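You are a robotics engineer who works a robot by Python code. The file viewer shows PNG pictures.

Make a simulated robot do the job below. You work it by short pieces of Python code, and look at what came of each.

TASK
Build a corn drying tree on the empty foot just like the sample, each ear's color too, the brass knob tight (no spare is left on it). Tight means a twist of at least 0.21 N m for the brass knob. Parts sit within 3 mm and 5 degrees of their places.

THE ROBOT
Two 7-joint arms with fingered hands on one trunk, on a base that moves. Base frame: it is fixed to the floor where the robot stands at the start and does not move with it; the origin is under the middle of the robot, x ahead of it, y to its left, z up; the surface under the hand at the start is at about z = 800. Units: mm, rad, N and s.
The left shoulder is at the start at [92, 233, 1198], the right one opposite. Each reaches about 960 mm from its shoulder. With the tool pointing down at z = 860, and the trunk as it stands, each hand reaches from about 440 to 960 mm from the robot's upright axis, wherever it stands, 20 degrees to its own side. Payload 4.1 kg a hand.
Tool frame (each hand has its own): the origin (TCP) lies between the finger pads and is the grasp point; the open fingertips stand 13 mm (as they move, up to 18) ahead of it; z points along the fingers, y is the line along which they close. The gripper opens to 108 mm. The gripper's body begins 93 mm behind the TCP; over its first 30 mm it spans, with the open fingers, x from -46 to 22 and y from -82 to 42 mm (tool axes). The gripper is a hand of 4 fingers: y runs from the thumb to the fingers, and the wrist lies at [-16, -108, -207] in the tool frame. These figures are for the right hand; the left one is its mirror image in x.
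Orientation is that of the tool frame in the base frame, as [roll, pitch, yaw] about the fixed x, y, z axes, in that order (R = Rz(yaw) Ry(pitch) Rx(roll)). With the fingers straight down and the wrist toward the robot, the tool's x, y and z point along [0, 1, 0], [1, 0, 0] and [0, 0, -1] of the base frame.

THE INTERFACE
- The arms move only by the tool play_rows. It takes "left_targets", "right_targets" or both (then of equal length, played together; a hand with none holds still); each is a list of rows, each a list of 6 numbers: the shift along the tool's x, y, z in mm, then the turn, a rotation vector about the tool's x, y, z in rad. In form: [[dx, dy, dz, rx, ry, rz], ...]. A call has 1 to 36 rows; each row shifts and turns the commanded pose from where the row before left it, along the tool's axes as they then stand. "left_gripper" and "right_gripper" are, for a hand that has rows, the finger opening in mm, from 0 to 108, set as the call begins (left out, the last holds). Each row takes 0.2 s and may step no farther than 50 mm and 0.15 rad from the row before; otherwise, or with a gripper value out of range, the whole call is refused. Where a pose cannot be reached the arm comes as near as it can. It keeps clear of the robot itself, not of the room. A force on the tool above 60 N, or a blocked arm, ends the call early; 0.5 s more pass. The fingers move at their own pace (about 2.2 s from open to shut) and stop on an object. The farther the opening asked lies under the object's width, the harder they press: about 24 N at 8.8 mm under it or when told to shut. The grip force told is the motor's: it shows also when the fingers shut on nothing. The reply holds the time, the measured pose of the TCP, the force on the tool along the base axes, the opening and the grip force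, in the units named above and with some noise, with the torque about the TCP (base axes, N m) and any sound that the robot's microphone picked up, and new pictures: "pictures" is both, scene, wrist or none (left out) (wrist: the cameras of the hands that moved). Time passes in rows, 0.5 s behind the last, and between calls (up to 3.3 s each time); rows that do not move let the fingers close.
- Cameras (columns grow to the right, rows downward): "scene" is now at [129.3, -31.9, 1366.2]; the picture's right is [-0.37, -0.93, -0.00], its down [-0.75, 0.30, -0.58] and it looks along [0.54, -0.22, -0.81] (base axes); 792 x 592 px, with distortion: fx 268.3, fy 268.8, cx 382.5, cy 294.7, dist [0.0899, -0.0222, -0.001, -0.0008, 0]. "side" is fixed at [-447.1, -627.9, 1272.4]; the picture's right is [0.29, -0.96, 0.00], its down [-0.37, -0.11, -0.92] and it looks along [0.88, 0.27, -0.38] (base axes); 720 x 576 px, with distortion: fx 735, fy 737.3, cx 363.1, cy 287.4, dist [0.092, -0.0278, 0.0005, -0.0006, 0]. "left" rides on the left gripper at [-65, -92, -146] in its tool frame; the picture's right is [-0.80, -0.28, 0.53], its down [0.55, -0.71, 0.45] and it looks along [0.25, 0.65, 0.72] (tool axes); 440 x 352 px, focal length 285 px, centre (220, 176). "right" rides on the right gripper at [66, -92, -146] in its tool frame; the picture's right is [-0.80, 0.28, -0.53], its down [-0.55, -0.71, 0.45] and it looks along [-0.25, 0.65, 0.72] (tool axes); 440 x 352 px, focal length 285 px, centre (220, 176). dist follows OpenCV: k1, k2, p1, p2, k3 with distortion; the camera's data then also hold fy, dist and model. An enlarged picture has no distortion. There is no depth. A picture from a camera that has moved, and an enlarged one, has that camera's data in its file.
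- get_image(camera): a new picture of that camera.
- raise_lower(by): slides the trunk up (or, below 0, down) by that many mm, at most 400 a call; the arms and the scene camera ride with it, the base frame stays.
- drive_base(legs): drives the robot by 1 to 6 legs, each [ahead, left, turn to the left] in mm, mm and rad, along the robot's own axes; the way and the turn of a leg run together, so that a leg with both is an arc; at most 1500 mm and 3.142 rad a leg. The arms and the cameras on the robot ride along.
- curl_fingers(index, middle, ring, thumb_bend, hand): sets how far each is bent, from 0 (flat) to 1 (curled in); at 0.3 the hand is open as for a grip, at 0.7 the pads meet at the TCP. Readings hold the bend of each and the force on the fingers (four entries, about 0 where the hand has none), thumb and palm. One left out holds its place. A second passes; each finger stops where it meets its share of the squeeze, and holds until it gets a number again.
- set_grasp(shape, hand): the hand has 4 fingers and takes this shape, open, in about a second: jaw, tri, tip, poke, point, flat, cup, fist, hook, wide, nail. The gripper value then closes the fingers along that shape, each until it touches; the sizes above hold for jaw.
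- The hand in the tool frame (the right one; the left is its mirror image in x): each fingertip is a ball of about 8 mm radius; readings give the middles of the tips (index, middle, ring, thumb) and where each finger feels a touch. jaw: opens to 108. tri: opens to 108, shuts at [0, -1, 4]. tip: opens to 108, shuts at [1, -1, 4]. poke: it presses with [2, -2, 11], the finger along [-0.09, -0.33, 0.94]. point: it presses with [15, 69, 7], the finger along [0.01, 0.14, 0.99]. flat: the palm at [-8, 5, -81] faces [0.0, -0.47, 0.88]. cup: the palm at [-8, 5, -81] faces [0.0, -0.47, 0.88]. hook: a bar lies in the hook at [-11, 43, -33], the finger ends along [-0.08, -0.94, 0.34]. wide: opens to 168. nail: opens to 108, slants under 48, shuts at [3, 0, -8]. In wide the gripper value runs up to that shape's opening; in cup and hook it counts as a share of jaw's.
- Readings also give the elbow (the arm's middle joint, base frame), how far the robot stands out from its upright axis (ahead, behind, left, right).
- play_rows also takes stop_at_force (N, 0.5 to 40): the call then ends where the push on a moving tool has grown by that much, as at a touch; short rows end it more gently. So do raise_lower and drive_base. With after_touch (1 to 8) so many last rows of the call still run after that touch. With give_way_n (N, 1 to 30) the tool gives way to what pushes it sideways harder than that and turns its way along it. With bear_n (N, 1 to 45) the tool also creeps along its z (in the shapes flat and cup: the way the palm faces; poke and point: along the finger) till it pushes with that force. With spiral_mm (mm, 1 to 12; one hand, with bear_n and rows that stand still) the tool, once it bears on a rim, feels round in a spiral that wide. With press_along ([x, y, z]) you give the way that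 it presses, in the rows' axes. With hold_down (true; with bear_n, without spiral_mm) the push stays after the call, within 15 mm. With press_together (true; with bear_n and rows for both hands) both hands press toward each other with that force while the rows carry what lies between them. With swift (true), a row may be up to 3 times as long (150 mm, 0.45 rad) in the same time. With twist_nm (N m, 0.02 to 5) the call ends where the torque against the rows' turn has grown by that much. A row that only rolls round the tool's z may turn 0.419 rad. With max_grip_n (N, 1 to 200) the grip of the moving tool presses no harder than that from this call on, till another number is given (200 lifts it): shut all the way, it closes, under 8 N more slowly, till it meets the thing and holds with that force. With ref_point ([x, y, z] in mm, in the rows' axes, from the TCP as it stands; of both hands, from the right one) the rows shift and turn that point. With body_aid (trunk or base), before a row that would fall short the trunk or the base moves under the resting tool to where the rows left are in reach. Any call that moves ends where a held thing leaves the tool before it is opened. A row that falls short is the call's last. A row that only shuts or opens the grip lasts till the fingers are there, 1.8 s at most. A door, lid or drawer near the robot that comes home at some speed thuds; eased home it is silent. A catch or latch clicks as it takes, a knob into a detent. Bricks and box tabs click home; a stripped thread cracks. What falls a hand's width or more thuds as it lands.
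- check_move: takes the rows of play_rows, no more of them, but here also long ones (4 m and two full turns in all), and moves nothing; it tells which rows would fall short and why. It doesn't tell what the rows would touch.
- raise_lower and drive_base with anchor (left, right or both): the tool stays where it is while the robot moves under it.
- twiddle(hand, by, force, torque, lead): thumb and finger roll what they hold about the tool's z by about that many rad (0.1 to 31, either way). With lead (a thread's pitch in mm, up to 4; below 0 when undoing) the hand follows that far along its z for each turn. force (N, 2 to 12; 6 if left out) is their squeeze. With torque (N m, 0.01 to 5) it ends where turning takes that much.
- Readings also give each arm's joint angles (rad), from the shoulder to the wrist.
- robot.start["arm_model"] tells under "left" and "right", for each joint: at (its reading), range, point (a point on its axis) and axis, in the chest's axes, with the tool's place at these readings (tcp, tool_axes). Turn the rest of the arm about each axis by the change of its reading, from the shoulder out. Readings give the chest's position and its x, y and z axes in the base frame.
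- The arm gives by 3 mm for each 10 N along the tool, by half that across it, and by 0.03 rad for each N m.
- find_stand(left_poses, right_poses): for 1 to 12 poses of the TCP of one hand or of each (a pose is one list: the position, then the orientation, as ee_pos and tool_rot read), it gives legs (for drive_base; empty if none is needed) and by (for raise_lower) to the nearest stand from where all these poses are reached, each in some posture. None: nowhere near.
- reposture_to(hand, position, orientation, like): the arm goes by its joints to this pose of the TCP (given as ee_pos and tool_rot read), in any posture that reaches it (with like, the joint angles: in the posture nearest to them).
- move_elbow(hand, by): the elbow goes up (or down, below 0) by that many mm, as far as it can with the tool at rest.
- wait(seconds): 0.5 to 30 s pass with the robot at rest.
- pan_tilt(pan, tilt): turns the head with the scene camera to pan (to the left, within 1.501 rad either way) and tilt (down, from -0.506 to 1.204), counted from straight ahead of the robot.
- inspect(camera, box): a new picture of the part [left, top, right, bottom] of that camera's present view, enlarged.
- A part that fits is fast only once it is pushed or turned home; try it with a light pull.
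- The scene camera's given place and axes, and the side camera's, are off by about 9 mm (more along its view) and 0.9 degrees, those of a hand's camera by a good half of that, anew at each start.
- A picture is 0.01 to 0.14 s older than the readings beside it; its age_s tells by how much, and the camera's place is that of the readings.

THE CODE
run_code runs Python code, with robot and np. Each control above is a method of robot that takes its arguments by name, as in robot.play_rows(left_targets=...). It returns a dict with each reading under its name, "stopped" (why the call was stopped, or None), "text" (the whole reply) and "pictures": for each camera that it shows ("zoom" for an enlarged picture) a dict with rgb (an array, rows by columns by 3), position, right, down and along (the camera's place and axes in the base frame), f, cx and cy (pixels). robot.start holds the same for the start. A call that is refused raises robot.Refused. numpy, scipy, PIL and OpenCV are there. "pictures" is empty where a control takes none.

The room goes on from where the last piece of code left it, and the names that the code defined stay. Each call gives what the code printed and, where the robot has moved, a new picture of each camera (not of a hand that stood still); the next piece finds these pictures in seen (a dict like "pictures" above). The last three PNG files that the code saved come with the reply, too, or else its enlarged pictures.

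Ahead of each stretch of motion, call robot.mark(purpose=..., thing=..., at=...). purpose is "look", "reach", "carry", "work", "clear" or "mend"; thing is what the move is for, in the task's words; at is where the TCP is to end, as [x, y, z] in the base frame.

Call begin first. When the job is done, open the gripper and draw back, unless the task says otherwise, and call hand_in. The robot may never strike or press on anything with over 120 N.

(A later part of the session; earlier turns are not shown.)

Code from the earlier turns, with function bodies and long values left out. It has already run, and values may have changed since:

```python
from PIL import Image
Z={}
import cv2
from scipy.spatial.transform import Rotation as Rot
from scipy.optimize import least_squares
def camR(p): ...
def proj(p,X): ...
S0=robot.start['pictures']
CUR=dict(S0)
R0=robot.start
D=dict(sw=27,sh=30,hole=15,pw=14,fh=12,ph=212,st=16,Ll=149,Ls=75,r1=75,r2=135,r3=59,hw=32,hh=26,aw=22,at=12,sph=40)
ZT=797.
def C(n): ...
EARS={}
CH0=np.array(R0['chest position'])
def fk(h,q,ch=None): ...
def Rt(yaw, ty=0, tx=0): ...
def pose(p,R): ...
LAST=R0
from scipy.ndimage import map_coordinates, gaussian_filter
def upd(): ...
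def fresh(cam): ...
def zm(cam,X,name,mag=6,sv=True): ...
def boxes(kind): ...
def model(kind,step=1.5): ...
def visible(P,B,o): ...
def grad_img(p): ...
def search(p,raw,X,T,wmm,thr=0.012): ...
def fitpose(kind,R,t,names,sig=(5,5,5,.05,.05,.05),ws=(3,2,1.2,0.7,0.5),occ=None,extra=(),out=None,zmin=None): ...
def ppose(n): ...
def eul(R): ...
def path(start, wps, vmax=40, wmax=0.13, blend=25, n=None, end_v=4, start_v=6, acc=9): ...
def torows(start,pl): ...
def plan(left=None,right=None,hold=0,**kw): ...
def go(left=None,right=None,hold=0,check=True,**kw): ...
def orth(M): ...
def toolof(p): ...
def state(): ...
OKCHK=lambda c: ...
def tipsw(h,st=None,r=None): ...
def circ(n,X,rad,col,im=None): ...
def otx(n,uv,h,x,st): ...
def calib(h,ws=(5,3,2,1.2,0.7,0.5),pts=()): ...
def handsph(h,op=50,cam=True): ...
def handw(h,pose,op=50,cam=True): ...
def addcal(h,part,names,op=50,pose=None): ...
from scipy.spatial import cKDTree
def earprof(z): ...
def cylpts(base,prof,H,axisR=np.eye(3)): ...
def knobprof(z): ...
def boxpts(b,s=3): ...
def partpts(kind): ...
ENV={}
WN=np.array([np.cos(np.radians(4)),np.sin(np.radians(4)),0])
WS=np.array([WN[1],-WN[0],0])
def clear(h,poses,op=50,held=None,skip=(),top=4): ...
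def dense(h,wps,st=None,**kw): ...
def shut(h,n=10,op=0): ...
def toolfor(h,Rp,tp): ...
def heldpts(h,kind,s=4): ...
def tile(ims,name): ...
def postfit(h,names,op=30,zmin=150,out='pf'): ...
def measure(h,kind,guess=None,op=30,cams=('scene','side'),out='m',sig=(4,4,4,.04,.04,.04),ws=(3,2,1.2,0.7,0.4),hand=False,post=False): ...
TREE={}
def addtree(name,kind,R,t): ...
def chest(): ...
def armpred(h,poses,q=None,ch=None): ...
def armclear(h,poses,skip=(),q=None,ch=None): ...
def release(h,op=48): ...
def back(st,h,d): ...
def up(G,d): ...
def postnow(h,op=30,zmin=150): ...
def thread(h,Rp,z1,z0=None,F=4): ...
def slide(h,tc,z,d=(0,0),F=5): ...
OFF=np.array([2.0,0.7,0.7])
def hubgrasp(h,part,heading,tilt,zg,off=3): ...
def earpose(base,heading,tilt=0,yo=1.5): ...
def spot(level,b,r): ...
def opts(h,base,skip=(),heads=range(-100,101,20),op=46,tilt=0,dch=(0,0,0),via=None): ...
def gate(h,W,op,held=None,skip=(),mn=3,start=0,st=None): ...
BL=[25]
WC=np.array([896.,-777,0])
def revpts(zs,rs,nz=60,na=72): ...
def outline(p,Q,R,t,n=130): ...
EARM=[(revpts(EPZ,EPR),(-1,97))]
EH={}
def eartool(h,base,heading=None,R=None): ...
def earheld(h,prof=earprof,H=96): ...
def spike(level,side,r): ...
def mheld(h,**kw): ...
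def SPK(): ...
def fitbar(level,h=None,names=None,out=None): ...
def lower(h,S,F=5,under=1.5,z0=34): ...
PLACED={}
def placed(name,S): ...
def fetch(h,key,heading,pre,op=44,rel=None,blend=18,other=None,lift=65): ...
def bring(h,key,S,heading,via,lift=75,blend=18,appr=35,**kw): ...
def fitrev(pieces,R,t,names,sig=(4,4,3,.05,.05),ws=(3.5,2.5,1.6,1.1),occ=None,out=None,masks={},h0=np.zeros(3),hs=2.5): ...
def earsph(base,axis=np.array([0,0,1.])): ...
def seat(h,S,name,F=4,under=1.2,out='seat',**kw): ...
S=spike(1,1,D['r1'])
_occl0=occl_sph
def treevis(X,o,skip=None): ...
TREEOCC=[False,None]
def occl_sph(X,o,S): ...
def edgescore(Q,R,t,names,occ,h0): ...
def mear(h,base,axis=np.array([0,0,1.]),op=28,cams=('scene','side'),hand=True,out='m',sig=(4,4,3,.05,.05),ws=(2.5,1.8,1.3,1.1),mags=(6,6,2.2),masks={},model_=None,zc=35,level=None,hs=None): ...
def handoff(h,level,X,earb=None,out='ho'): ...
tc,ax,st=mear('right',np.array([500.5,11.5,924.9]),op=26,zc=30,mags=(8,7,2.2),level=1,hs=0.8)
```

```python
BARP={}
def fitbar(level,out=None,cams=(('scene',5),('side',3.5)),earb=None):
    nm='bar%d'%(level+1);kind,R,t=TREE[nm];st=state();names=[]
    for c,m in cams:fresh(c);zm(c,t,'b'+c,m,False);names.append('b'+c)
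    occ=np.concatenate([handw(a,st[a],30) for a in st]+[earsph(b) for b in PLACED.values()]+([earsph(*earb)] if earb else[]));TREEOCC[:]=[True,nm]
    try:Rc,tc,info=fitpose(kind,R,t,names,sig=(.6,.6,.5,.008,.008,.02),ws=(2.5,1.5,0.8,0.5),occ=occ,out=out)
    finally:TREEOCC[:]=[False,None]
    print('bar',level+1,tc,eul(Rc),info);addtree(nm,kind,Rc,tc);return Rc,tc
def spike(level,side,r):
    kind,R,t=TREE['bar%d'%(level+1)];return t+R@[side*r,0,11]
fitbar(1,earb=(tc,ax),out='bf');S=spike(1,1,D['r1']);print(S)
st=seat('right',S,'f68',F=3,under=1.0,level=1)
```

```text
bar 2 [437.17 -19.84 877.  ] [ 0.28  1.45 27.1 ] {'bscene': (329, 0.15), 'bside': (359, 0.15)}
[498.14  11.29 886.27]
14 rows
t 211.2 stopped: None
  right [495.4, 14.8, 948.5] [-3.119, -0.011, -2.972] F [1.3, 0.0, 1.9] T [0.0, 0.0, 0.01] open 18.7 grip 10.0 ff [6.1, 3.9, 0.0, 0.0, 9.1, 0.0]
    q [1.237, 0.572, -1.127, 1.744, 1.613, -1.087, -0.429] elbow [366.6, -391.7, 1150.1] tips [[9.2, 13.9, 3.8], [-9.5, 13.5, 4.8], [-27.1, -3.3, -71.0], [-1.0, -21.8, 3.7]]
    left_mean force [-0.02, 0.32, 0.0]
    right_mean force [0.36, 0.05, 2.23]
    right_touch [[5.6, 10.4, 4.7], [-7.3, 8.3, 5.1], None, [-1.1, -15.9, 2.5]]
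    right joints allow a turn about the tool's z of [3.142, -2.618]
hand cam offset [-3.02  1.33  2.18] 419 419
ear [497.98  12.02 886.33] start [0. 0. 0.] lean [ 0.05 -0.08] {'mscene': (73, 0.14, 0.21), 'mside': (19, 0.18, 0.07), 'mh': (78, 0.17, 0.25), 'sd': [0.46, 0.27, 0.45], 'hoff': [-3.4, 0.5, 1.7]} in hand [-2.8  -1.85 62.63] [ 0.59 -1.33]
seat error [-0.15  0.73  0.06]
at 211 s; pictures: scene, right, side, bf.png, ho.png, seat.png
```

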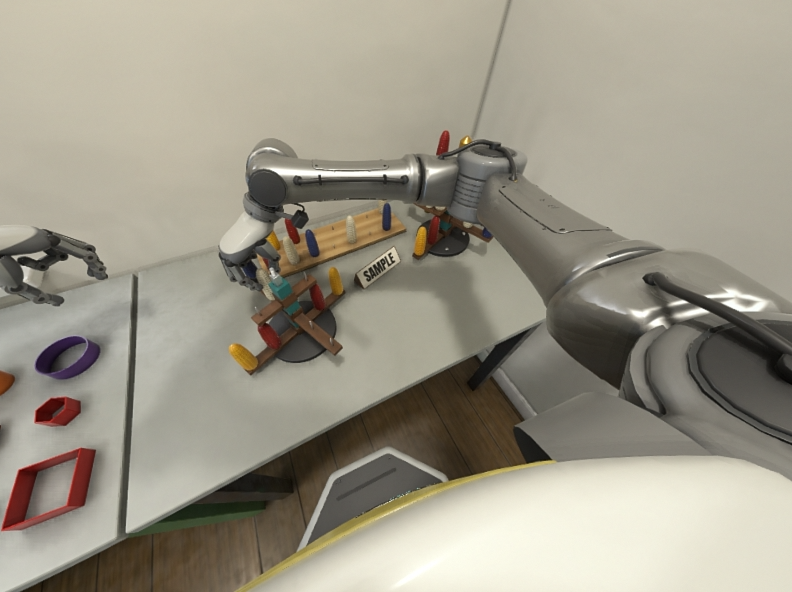

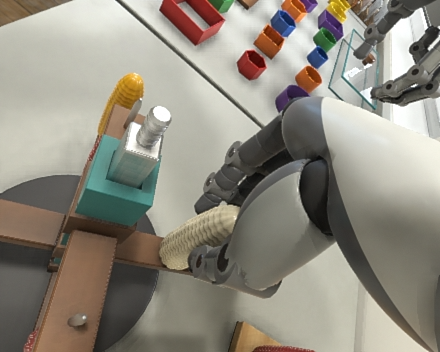

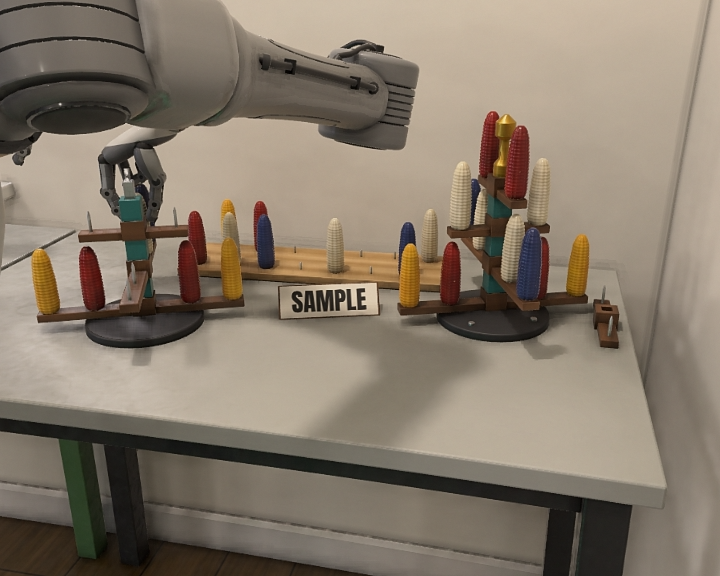

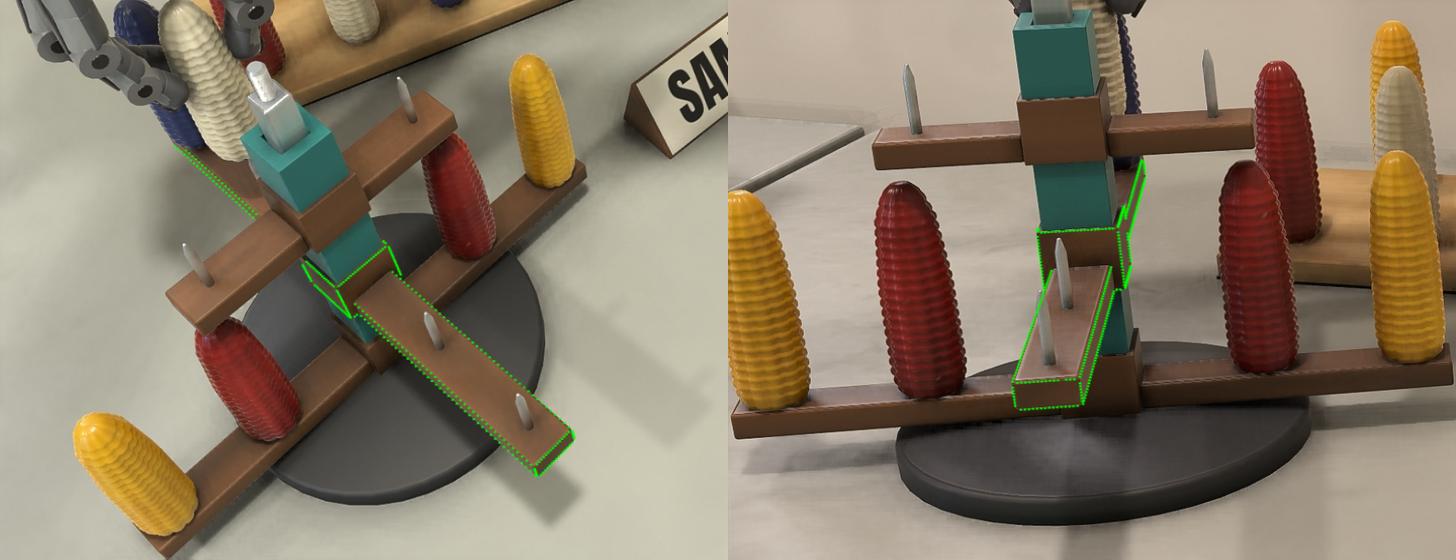

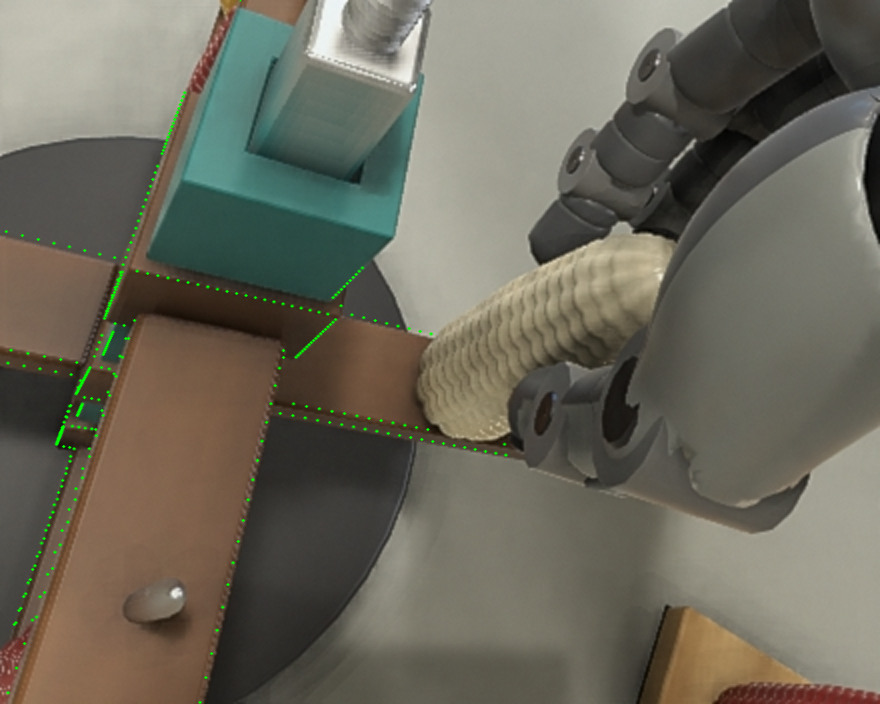

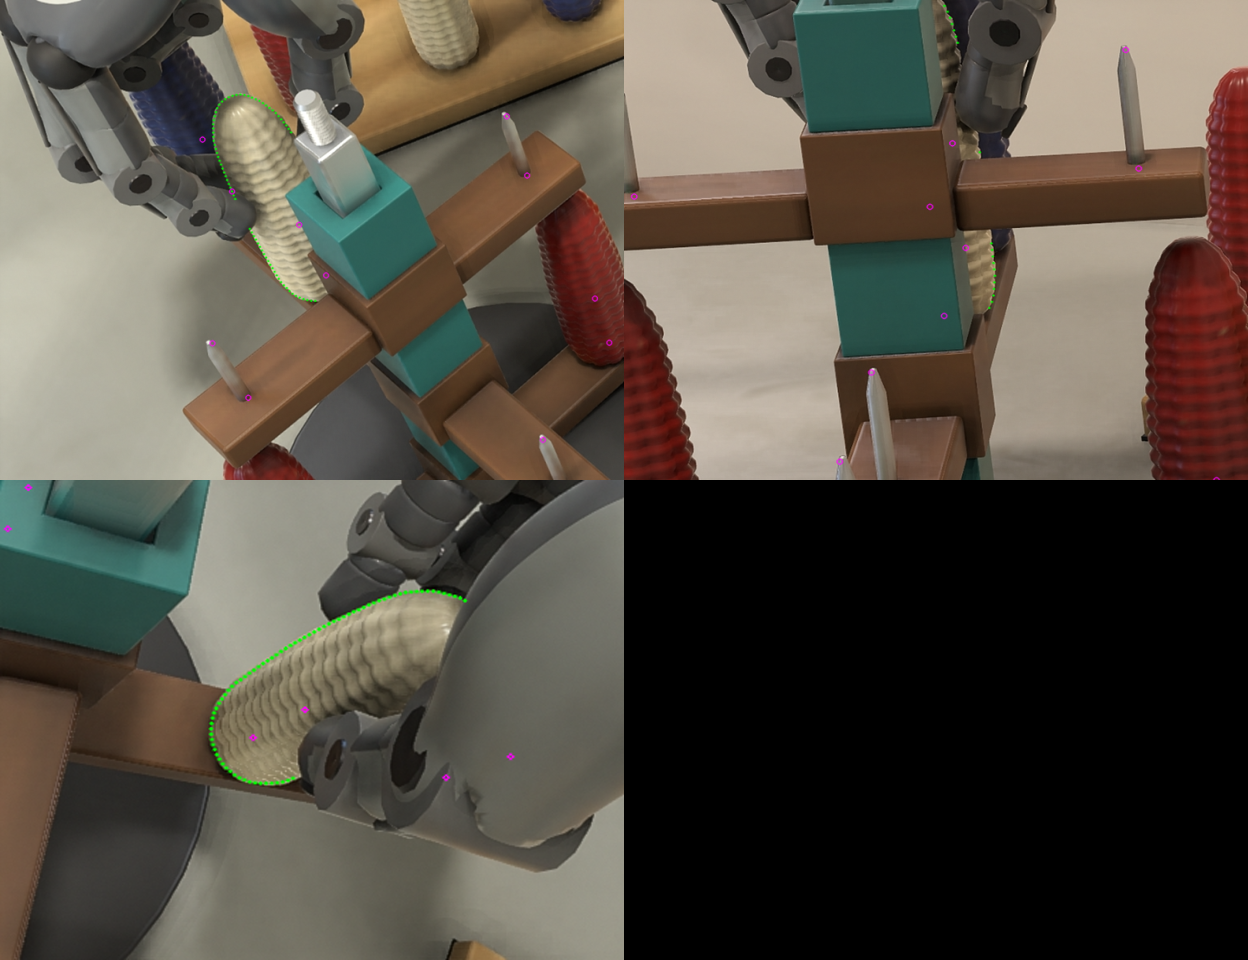

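```python
def handgap(WL,WR,blend=18):
    st=state();n=60;a=path(st['left'],WL,n=n,blend=blend);b=path(st['right'],WR,n=n,blend=blend);m=1e9
    for x,y in zip(a,b):
        A=handw('left',x);B=handw('right',y);m=min(m,(np.linalg.norm(A[:,None,:3]-B[None,:,:3],axis=2)-A[:,None,3]-B[None,:,3]).min())
    return m
st=state()
GR=earpose(EARS['B6white'],5);WR=[up(st['right'],80),((600,-90,1040),Rt(70)),((740,-300,990),Rt(12)),up(GR,60),GR]
GL=earpose(EARS['F1white'],-15);WL=[((640,90,1020),Rt(-25)),up(GL,75),GL]
BL[0]=18;gate('right',WR,44,skip=('B6white',));gate('left',WL,44,skip=('F1white',));print(handgap(WL,WR))
print(robot.check_move(**plan(left=WL,right=WR,blend=18))['text'][:400])
```

```text
[(('hand', 'Ef68'), (3.7, 0)), (('hand', 'Ef130'), (19.0, 0)), (('hand', 'back'), (23.7, 88)), (('hand', 'F6blue'), (26.9, 88))] ([('sample', (14, 44)), ('post', (113, 0)), ('F6blue', (124, 44))], 'margin', np.float64(0.75), 'err', np.float64(0.0), 'end q', array([ 1.12,  0.73, -1.15,  0.96,  1.11, -0.79,  0.48]), 'elbow', array([ 338., -455., 1133.]))
[(('hand', 'B1red'), (16.3, 57)), (('hand', 'F0red'), (23.9, 57)), (('hand', 'F2blue'), (26.5, 57)), (('hand', 'B0yellow'), (28.8, 57))] ([('Ef130', (56, 28)), ('Ef68', (63, 28)), ('post', (66, 28))], 'margin', np.float64(0.56), 'err', np.float64(0.0), 'end q', array([ 1.23,  0.51, -1.38,  1.48,  0.73, -1.04,  1.18]), 'elbow', array([ 370.,  271., 1130.]))
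152.31747070189826
every row is in reach
left fingertips at the last pose, as now bent (base frame): [[693.0, -70.0, 871.0], [700.0, -51.0, 872.0], [665.0, -24.0, 936.0], [634.0, -40.0, 873.0]]
right fingertips at the last pose, as now bent (base frame): [[794.0, -371.0, 873.0], [795.0, -390.0, 873.0], [780.0, -409.0, 949.0], [759.0, -385.0, 874.0]]
at 211 s; pictures: scene, side
```

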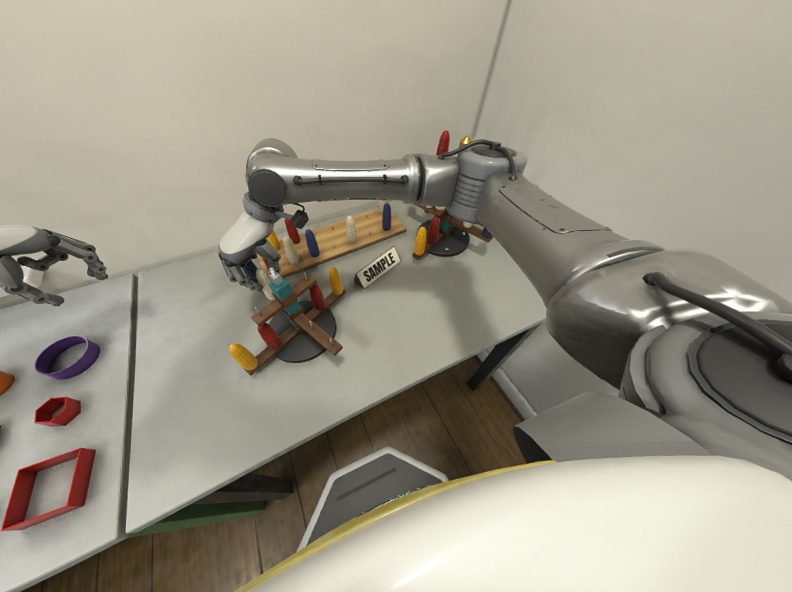

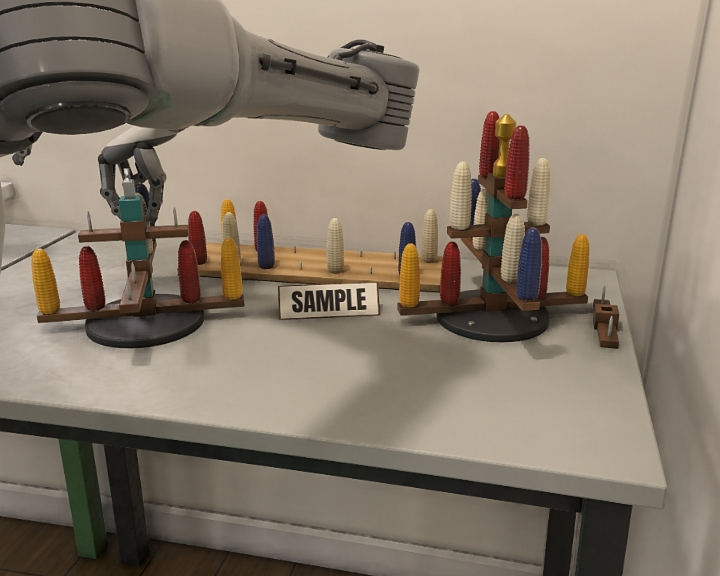

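```python
t,R,P,A=fk('right',LAST['right_joint angles'],chest());print(P,A[4],A[5])
zm('scene',P[5]*0.6+P[3]*0.4,'am',2.2,False);zm('side',P[5]*0.5+P[3]*0.5,'am2',1.6,False)
ims=[]
for n in('am','am2'):
    s=np.linspace(0,1,10)[:,None];im=circ(n,P[3]+s*(P[5]-P[3]),60,(0,255,0))
    im=circ(n,[P[5]+A[5]*k for k in range(-120,121,20)],3,(255,0,255),im);im=circ(n,[P[5]+A[5]*120],6,(255,0,0),im);ims.append(im)
tile(ims,'am')
```

```text
[[ -11.4  -213.3  1218.4 ]
 [   9.08 -282.61 1232.65]
 [ 113.67 -322.81 1207.53]
 [ 369.39 -387.42 1150.61]
 [ 421.63 -290.43 1153.75]
 [ 530.26  -83.44 1158.17]
 [ 524.61  -51.81 1113.51]] [0.21 0.97 0.09] [ 0.95 -0.18 -0.25]
at 211 s; pictures: am.png
```

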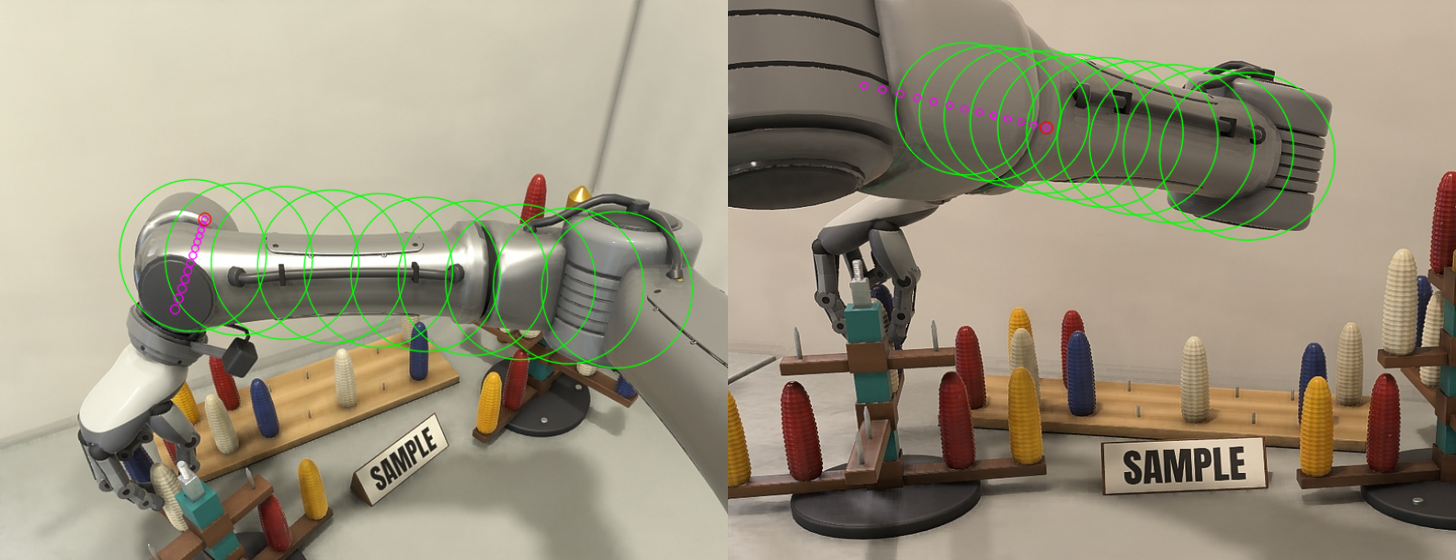

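```python
def armsph(h,q,ch):
    t,R,P,A=fk(h,q,ch);s=np.linspace(0,1,8)[:,None];sg=SG[h];w=P[5]-62*sg*A[5];m=P[5]+A[4]*((P[3]-P[5])@A[4]+75)
    return np.r_[np.c_[P[2]+s*(P[3]-P[2]),np.full(8,58)],np.c_[P[3]+s*(m-P[3]),np.linspace(70,50,8)],np.c_[m+s*(w-m),np.linspace(50,40,8)],np.c_[P[5]+(s*95-55)*A[6],np.full(8,45)]]
SG={'right':1,'left':1}
def armclear(h,poses,skip=(),q=None,ch=None):
    A=armpred(h,poses,q,ch);T={k:cKDTree(v) for k,v in ENV.items() if k not in skip};res={}
    for i,(q,e,mg,P) in enumerate(A):
        S=armsph(h,q,chest() if ch is None else ch)
        if h=='left':SG[h]=-1;S=np.r_[S,armsph(h,q,chest() if ch is None else ch)] if BOTH[0] else S;SG[h]=LSG[0]
        d={k:(t.query(S[:,:3],distance_upper_bound=250)[0]-S[:,3]).min() for k,t in T.items()}
        d['table']=(S[:,2]-S[:,3]).min()-ZT;d['rwall']=((WC-S[:,:3])@WS-S[:,3]).min();d['back']=((WC-S[:,:3])@WN-S[:,3]).min()
        for k,v in d.items():
            if v<res.get(k,(1e9,))[0]:res[k]=(round(float(v)),i)
    return sorted(res.items(),key=lambda x:x[1])[:3],'margin',round(min(a[2] for a in A),2),'err',round(max(a[1] for a in A),1),'end q',A[-1][0],'elbow',A[-1][3][3].round()
BOTH=[True];LSG=[1]
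S_=armsph('right',LAST['right_joint angles'],chest());im1=circ('am',S_[:,:3],S_[:,3],(0,255,0))
Z['0l']=S0['scene'];S_=armsph('left',R0['left_joint angles'],CH0);im2=circ('0l',S_[8:,:3],S_[8:,3],(0,255,0));tile([im1,im2],'am')
for hd in(5,-10,-20,-30):
    GR=earpose(EARS['B6white'],hd);WR=[up(st['right'],80),((600,-90,1040),Rt(70)),((740,-300,990),Rt(hd+10)),up(GR,60),GR]
    dd=dense('right',WR,blend=18);print(hd,clear('right',dd[10:],44,skip=('B6white',),top=2),armclear('right',dd[::2]))
```

```text
5 [(('hand', 'back'), (23.7, 76)), (('hand', 'F6blue'), (26.9, 76))] ([('sample', (26, 43)), ('post', (91, 0)), ('F6blue', (104, 43))], 'margin', np.float64(0.75), 'err', np.float64(0.0), 'end q', array([ 1.12,  0.73, -1.15,  0.96,  1.11, -0.79,  0.48]), 'elbow', array([ 338., -455., 1133.]))
-10 [(('hand', 'F6blue'), (22.3, 86)), (('hand', 'back'), (27.6, 81))] ([('sample', (36, 48)), ('post', (91, 0)), ('F6blue', (100, 48))], 'margin', np.float64(0.75), 'err', np.float64(0.0), 'end q', array([ 1.11,  0.72, -1.17,  1.  ,  0.9 , -0.89,  0.87]), 'elbow', array([ 339., -450., 1127.]))
-20 [(('hand', 'F6blue'), (21.6, 92)), (('hand', 'back'), (31.5, 88))] ([('sample', (45, 51)), ('post', (91, 0)), ('F6blue', (99, 51))], 'margin', np.float64(0.75), 'err', np.float64(0.0), 'end q', array([ 1.12,  0.69, -1.19,  0.99,  0.81, -0.98,  1.08]), 'elbow', array([ 343., -440., 1126.]))
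-30 [(('hand', 'F6blue'), (23.2, 99)), (('hand', 'back'), (33.9, 99))] ([('sample', (56, 54)), ('post', (91, 0)), ('F6blue', (107, 54))], 'margin', np.float64(0.71), 'err', np.float64(0.0), 'end q', array([ 1.15,  0.66, -1.2 ,  0.96,  0.77, -1.08,  1.25]), 'elbow', array([ 349., -428., 1129.]))
at 211 s; pictures: am.png
```

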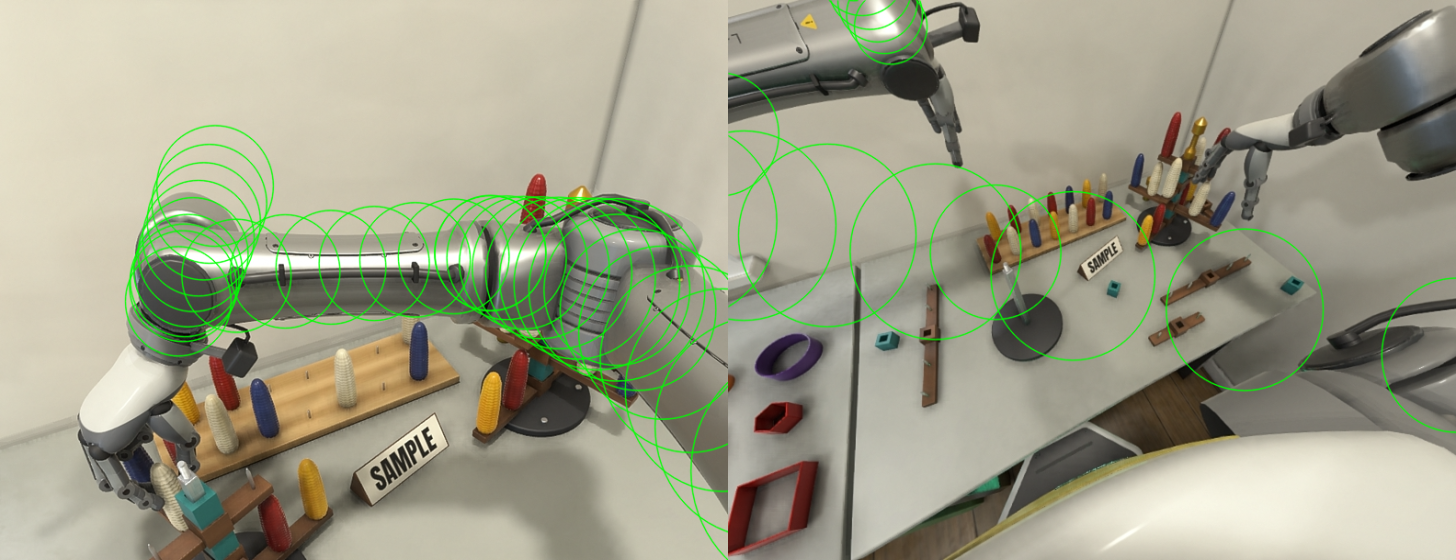

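```python
def armsph(h,q,ch):
    t,R,P,A=fk(h,q,ch);s=np.linspace(0,1,8)[:,None]
    if h=='left':A=-A
    w=P[5]-62*A[5];m=P[5]+A[4]*((P[3]-P[5])@A[4]+75)
    return np.r_[np.c_[P[2]+s*(P[3]-P[2]),np.full(8,58)],np.c_[P[3]+s*(m-P[3]),np.linspace(70,50,8)],np.c_[m+s*(w-m),np.linspace(50,40,8)],np.c_[P[5]+(s*75-35)*A[6],np.full(8,45)]]
BOTH[0]=False
S_=armsph('left',R0['left_joint angles'],CH0);Image.fromarray(circ('0l',S_[16:,:3],S_[16:,3],(0,255,0))).save('am.png')
GR=earpose(EARS['B6white'],-20);WR=[up(st['right'],80),((600,-90,1040),Rt(70)),((740,-300,990),Rt(-5)),up(GR,60),GR]
BL[0]=18;gate('right',WR,44,skip=('B6white',));gate('left',WL,44,skip=('F1white',));print(handgap(WL,WR))
robot.mark(purpose='clear',thing='white ear',at=WR[0][0].tolist())
release('right',44)
robot.mark(purpose='reach',thing='white ear',at=GL[0].tolist())
r=go(left=WL,right=WR,blend=18,left_gripper=44)
st=state();print(st['left'][0]-GL[0],st['right'][0]-GR[0])
```

```text
[(('hand', 'Ef68'), (3.7, 0)), (('hand', 'Ef130'), (19.0, 0)), (('hand', 'F6blue'), (21.6, 99)), (('hand', 'back'), (31.5, 95))] ([('sample', (49, 49)), ('post', (91, 0)), ('F6blue', (107, 49))], 'margin', np.float64(0.75), 'err', np.float64(0.0), 'end q', array([ 1.13,  0.7 , -1.18,  1.  ,  0.82, -0.99,  1.08]), 'elbow', array([ 343., -442., 1129.]))
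[(('hand', 'B1red'), (16.3, 57)), (('hand', 'F0red'), (23.9, 57)), (('hand', 'F2blue'), (26.5, 57)), (('hand', 'B0yellow'), (28.8, 57))] ([('post', (35, 28)), ('Ef68', (42, 28)), ('Tsp3', (47, 28))], 'margin', np.float64(0.56), 'err', np.float64(0.0), 'end q', array([ 1.23,  0.51, -1.38,  1.48,  0.73, -1.04,  1.18]), 'elbow', array([ 370.,  271., 1130.]))
126.96684949729709
24 rows
t 218.8 stopped: None
  left [665.8, -51.2, 877.3] [-3.139, 0.001, 1.309] F [0.1, 0.7, 0.5] T [0.0, -0.03, -0.03] open 44.7 grip 0.1 ff [0.1, 0.1, 0.1, 0.0, 0.0, 0.1]
    q [1.203, 0.506, -1.374, 1.468, 0.702, -1.033, 1.171] elbow [364.7, 270.5, 1126.2] tips [[-8.8, 29.8, 4.8], [10.0, 29.6, 4.3], [26.9, -6.8, -59.0], [1.7, -29.8, 2.8]]
  right [781.6, -383.4, 878.1] [-3.138, 0.007, 1.226] F [-0.8, 0.5, -0.8] T [0.03, 0.02, -0.01] open 43.1 grip 0.0 ff [0.1, 0.0, 0.0, 0.0, 0.0, 0.0]
    q [1.115, 0.681, -1.159, 0.984, 0.787, -0.99, 1.066] elbow [339.5, -438.7, 1127.4] tips [[8.8, 28.8, 6.0], [-9.9, 28.7, 4.1], [-27.0, -8.2, -59.9], [-3.9, -30.0, 3.0]]
    left joints allow a turn about the tool's z of [1.396, -1.571]
    right joints allow a turn about the tool's z of [0.698, -0.698]
[ 0.56 -0.1  -0.63] [ 2.95 -1.47  1.83]
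at 219 s; pictures: scene, right, left, side, am.png
```

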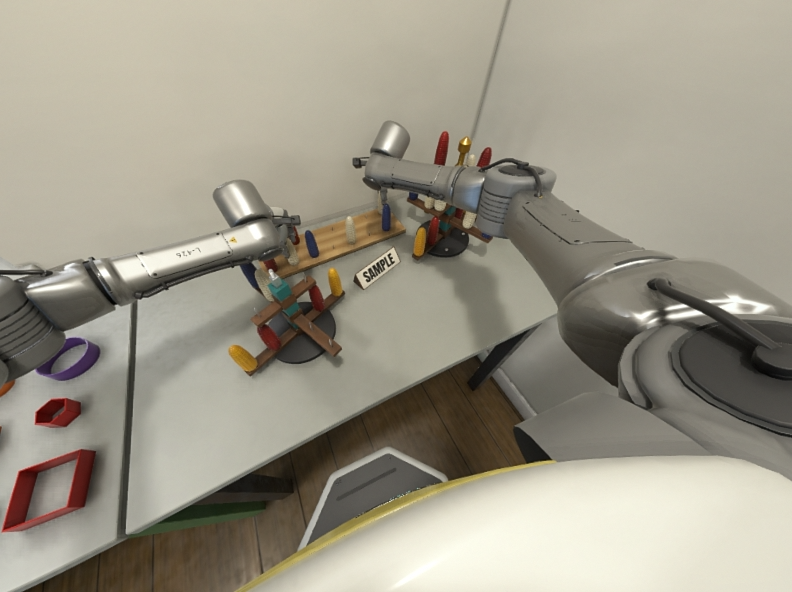

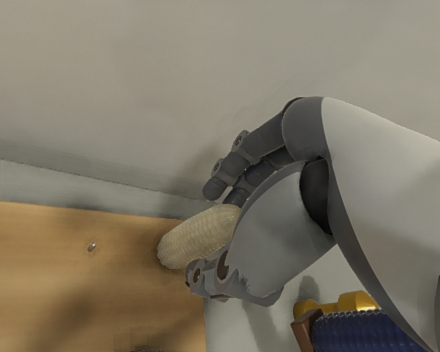

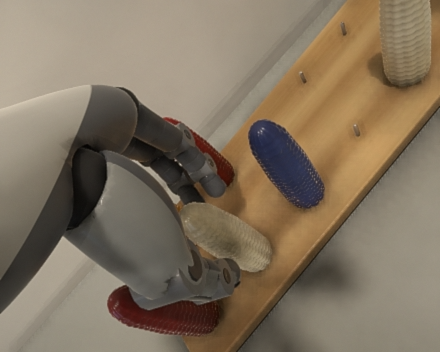

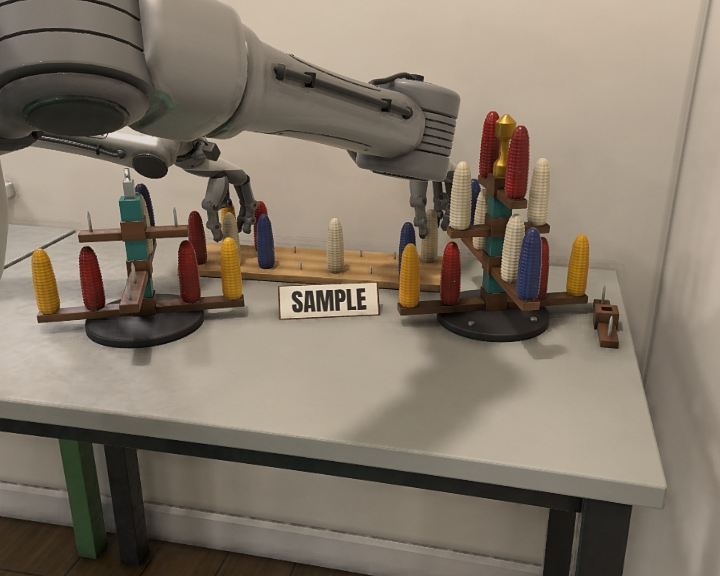

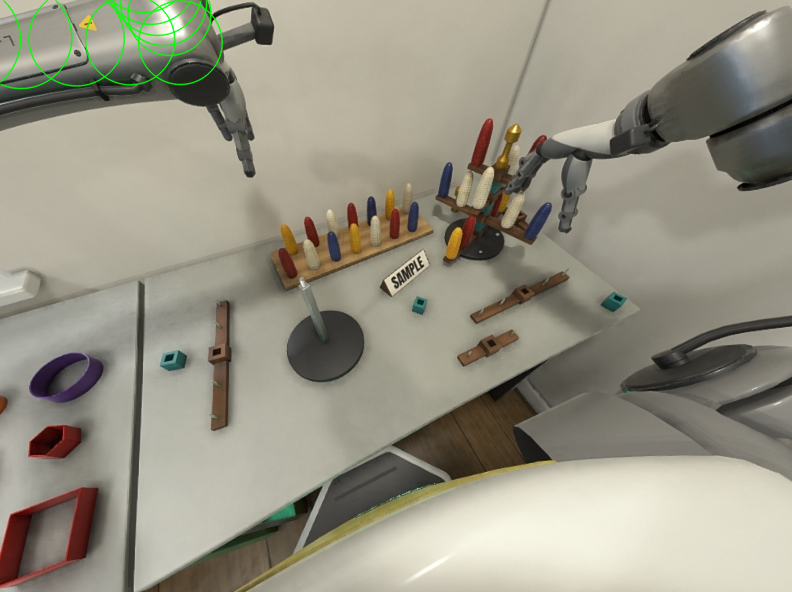

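```python
upd();zm('right',[745,-540,845],'kr',2.5)
def grip(h,key):
    r=shut(h,10);assert 12<r[h+'_opening']<28 and all(r[h+'_touch'][i] for i in(0,1,3)),'grip'
    p,R=state()[h];EH[h]=(R.T@(EARS[key]-OFF-p),R.T@np.array([0,0,1.]));del ENV[key]
def bring(h,key,S,heading,via,lift=75,blend=18,appr=35,tilt=0,**kw):
    st=state();H1=eartool(h,S+[0,0,39]-OFF,R=Rt(heading,tilt));W=[up(st[h],lift)]+list(via)+[up(H1,appr),H1];BL[0]=blend
    gate(h,W,28,earheld(h),start=2)
    robot.mark(purpose='carry',thing=key[2:]+' ear',at=H1[0].tolist())
    r=go(**{h:W},blend=blend);assert not r['stopped']
    p,R=state()[h];o=mear(h,p+R@EH[h][0]+OFF,R@EH[h][1],op=26,zc=25,mags=(8,7,2.2),**kw);print('to spike',S+[0,0,38]-o[0]);return o
fitbar(1);S=spike(1,-1,D['r1']);print(S)
grip('left','F1white')
tc,ax,st=bring('left','F1white',S,-97,[((590,-120,1040),Rt(-45)),((470,-130,1065),Rt(-85))],lift=115,appr=55)
```

```text
bar 2 [437.01 -19.98 877.2 ] [ 0.27  1.64 27.32] {'bscene': (324, 0.14), 'bside': (342, 0.13)}
[376.75 -51.17 890.14]
t 220.3 stopped: None
  left [665.8, -51.3, 877.3] [-3.139, 0.001, 1.309] F [-0.2, -0.5, -0.3] T [-0.02, 0.04, -0.02] open 20.4 grip 9.5 ff [2.7, 2.5, 0.0, 0.0, 5.0, 0.0]
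    q [1.203, 0.506, -1.374, 1.466, 0.702, -1.033, 1.171] elbow [364.7, 270.5, 1126.2] tips [[-9.2, 15.0, 4.4], [9.6, 13.5, 4.0], [27.8, -7.2, -61.8], [0.7, -22.1, 2.6]]
    left_mean force [0.03, -0.23, -0.02]
    left_touch [[-7.5, 9.2, 4.7], [6.7, 8.8, 4.8], None, [1.5, -14.6, 4.7]]
    right_mean force [-0.22, 0.02, 0.25]
    left joints allow a turn about the tool's z of [1.396, -1.571]
[(('held', 'Tbar2'), (9.9, 79)), (('hand', 'F2blue'), (28.0, 0)), (('hand', 'B1red'), (28.1, 0)), (('hand', 'Tsp3'), (30.1, 79))] ([('post', (36, 0)), ('Ef68', (42, 0)), ('Tsp3', (47, 0))], 'margin', np.float64(0.21), 'err', np.float64(0.0), 'end q', array([ 1.26,  0.88, -1.19,  2.3 ,  1.52, -0.95, -0.05]), 'elbow', array([ 335.,  388., 1203.]))
20 rows
t 224.8 stopped: None
  left [374.0, -52.7, 991.0] [-3.14, 0.005, -0.12] F [-0.4, -0.6, -1.4] T [-0.01, 0.02, 0.0] open 18.3 grip 9.6 ff [5.0, 4.0, 0.0, 0.0, 9.0, 0.0]
    q [1.278, 0.887, -1.218, 2.295, 1.511, -0.929, -0.047] elbow [332.1, 388.9, 1204.5] tips [[-9.8, 15.3, 4.6], [9.6, 13.5, 4.0], [27.0, -4.4, -70.6], [1.8, -21.7, 3.1]]
    left_touch [[-8.3, 9.9, 5.1], [7.0, 9.1, 4.5], None, [1.1, -15.3, 2.3]]
    left joints allow a turn about the tool's z of [3.316, -2.443]
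ear [376.79 -48.27 929.94] start [0. 2. 0.] lean [-0.77 -2.52] {'mscene': (113, 0.13, 0.35), 'mside': (81, 0.23, 0.16), 'mh': (39, 0.33, -0.01), 'sd': [0.22, 0.13, 0.19], 'hoff': [0.7, 1.0, -1.0]} in hand [ 1.77 -5.59 61.36] [-0.76  2.49]
to spike [-0.04 -2.91 -1.8 ]
at 225 s; pictures: scene, left, side, kr.png, m.png
```

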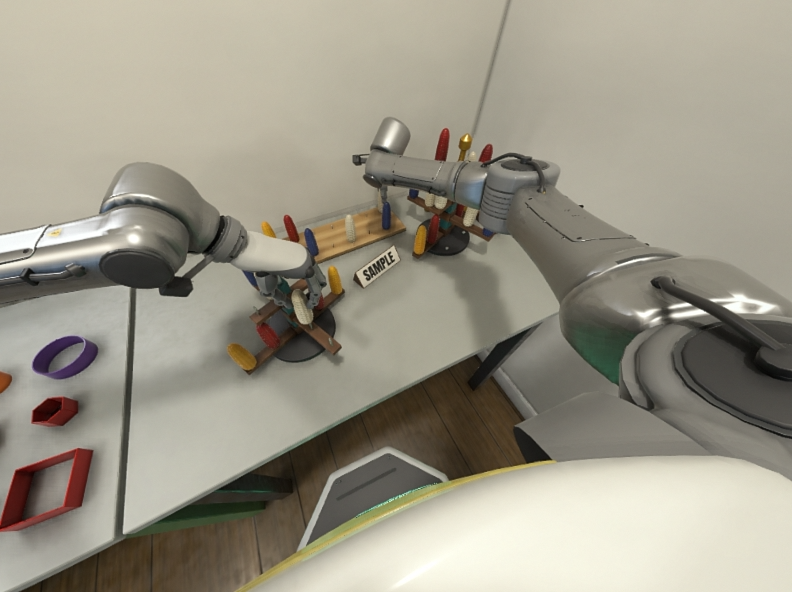

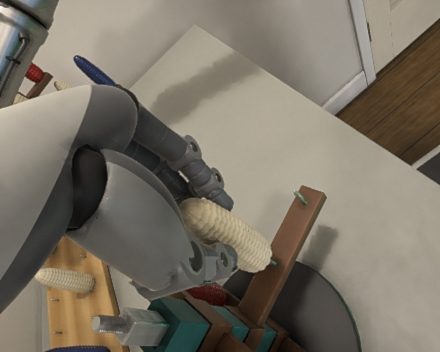

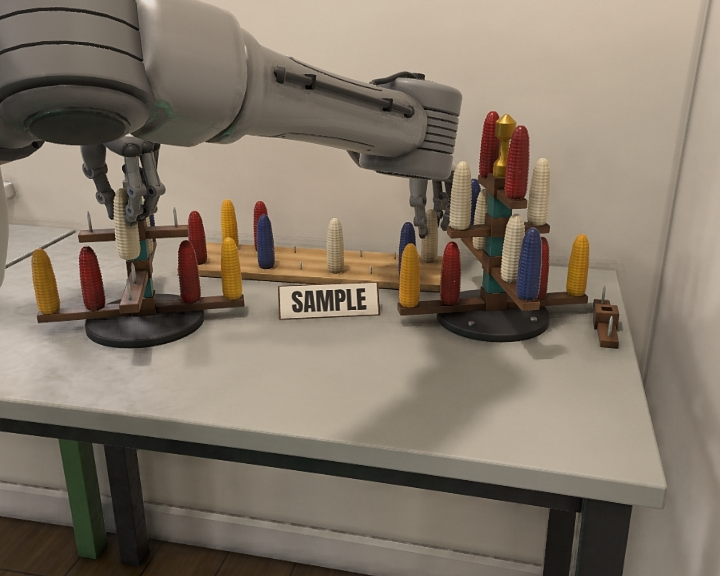

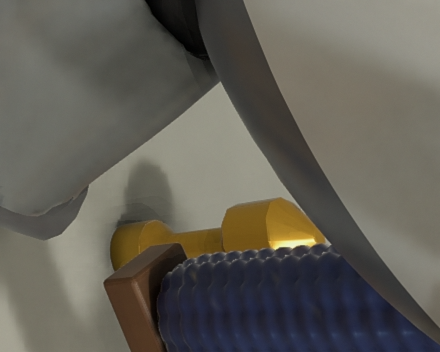

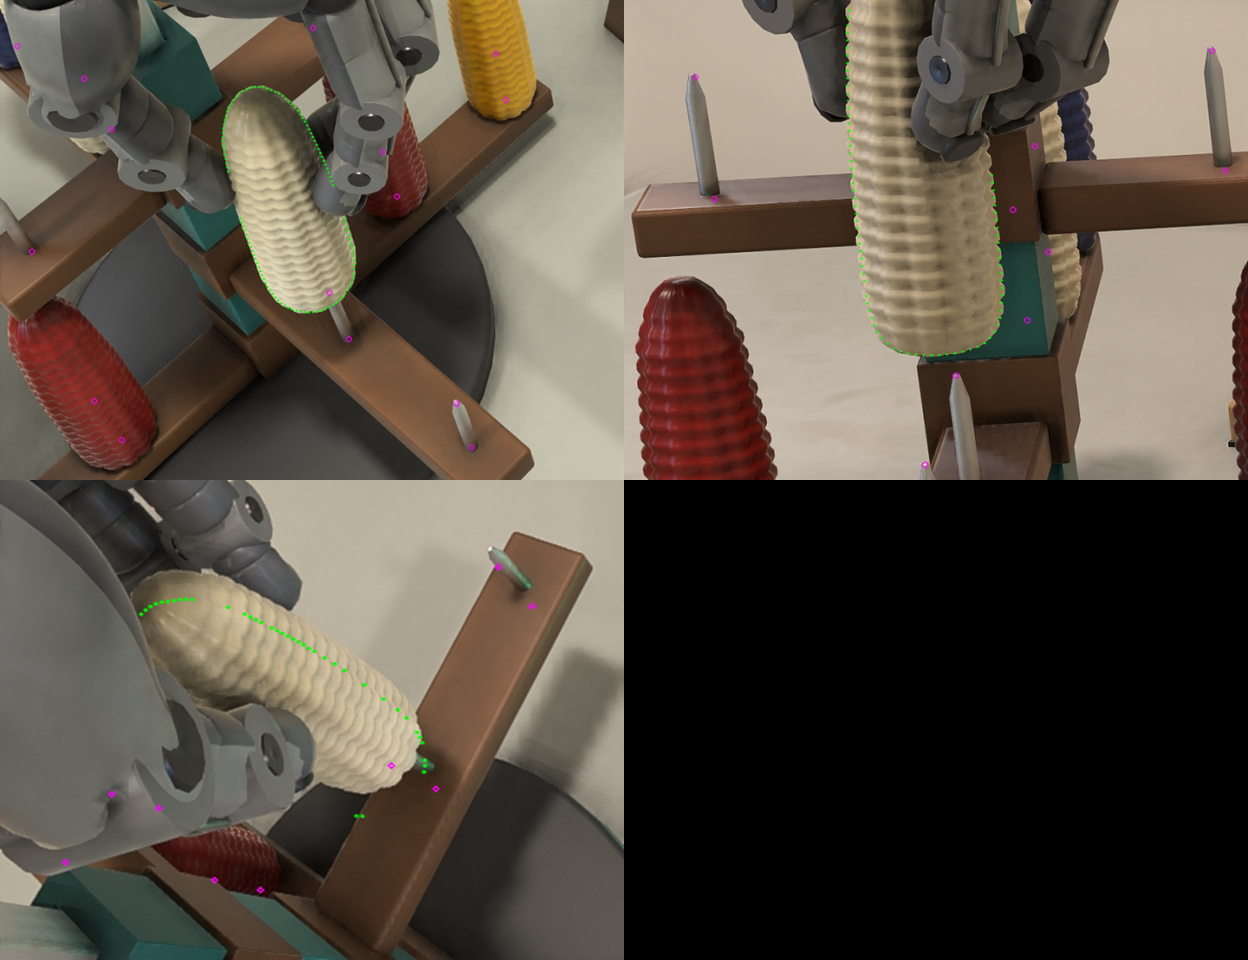

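```python
tc,ax,st=mheld('left',zc=25,mags=(8,7,2.2),hand=False,out=None);print(S+[0,0,38]-tc)
st=seat('left',S,'n68',F=3,under=1.5,hand=False)
G=earpose(EARS['F2blue'],-25)
W=[up(st['left'],105),((480,-120,1065),Rt(-85)),((620,-120,1020),Rt(-40)),up(G,70),G]
dd=dense('left',W,blend=18);print(clear('left',dd,44,skip=('F2blue',)),armclear('left',dd[::2]),handgap(W,[state()['right']]))
```

```text
ear [376.75 -48.25 929.94] start [0. 0. 0.] lean [-0.72 -2.53] {'mscene': (113, 0.13, 0.34), 'mside': (82, 0.22, 0.16), 'sd': [0.24, 0.14, 0.19], 'hoff': [0.0, 0.0, 0.0]} in hand [ 1.72 -5.6  61.36] [-0.71  2.49]
[ 0.   -2.92 -1.79]
14 rows
t 228.9 stopped: None
  left [376.4, -53.5, 950.2] [3.103, 0.013, -0.121] F [-0.8, 0.0, 0.6] T [0.01, -0.04, -0.01] open 18.3 grip 9.8 ff [5.2, 5.9, 0.1, 0.0, 9.2, 0.1]
    q [1.187, 0.873, -1.253, 2.271, 1.438, -0.871, -0.098] elbow [322.0, 392.8, 1174.7] tips [[-9.8, 15.5, 4.3], [8.9, 14.0, 4.0], [27.0, -4.4, -70.6], [1.8, -21.7, 3.1]]
    left_mean force [-0.03, -0.13, 0.48]
    left_touch [[-8.5, 10.5, 5.2], [4.5, 10.1, 6.2], None, [0.7, -14.6, 4.6]]
    right_mean force [-0.04, 0.17, 0.03]
    left joints allow a turn about the tool's z of [3.316, -2.443]
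ear [376.4  -51.36 888.79] start [0. 0. 0.] lean [-0.21  0.42] {'mscene': (98, 0.16, 0.34), 'mside': (64, 0.25, 0.05), 'sd': [0.28, 0.15, 0.36], 'hoff': [0.0, 0.0, 0.0]} in hand [ 2.33 -4.85 62.97] [-1.08  1.74]
seat error [-0.35 -0.19 -1.35]
[(('hand', 'En68'), (4.5, 0)), (('hand', 'Tsp3'), (22.0, 0)), (('hand', 'Tbar3'), (24.6, 0)), (('hand', 'post'), (26.0, 0))] ([('post', (48, 38)), ('Ef68', (60, 38)), ('Tsp3', (63, 38))], 'margin', np.float64(0.21), 'err', np.float64(0.0), 'end q', array([ 1.29,  0.4 , -1.41,  1.35,  0.83, -0.94,  1.01]), 'elbow', array([ 382.,  223., 1136.])) 106.4888162288093
at 229 s; pictures: scene, left, side, seat.png
```

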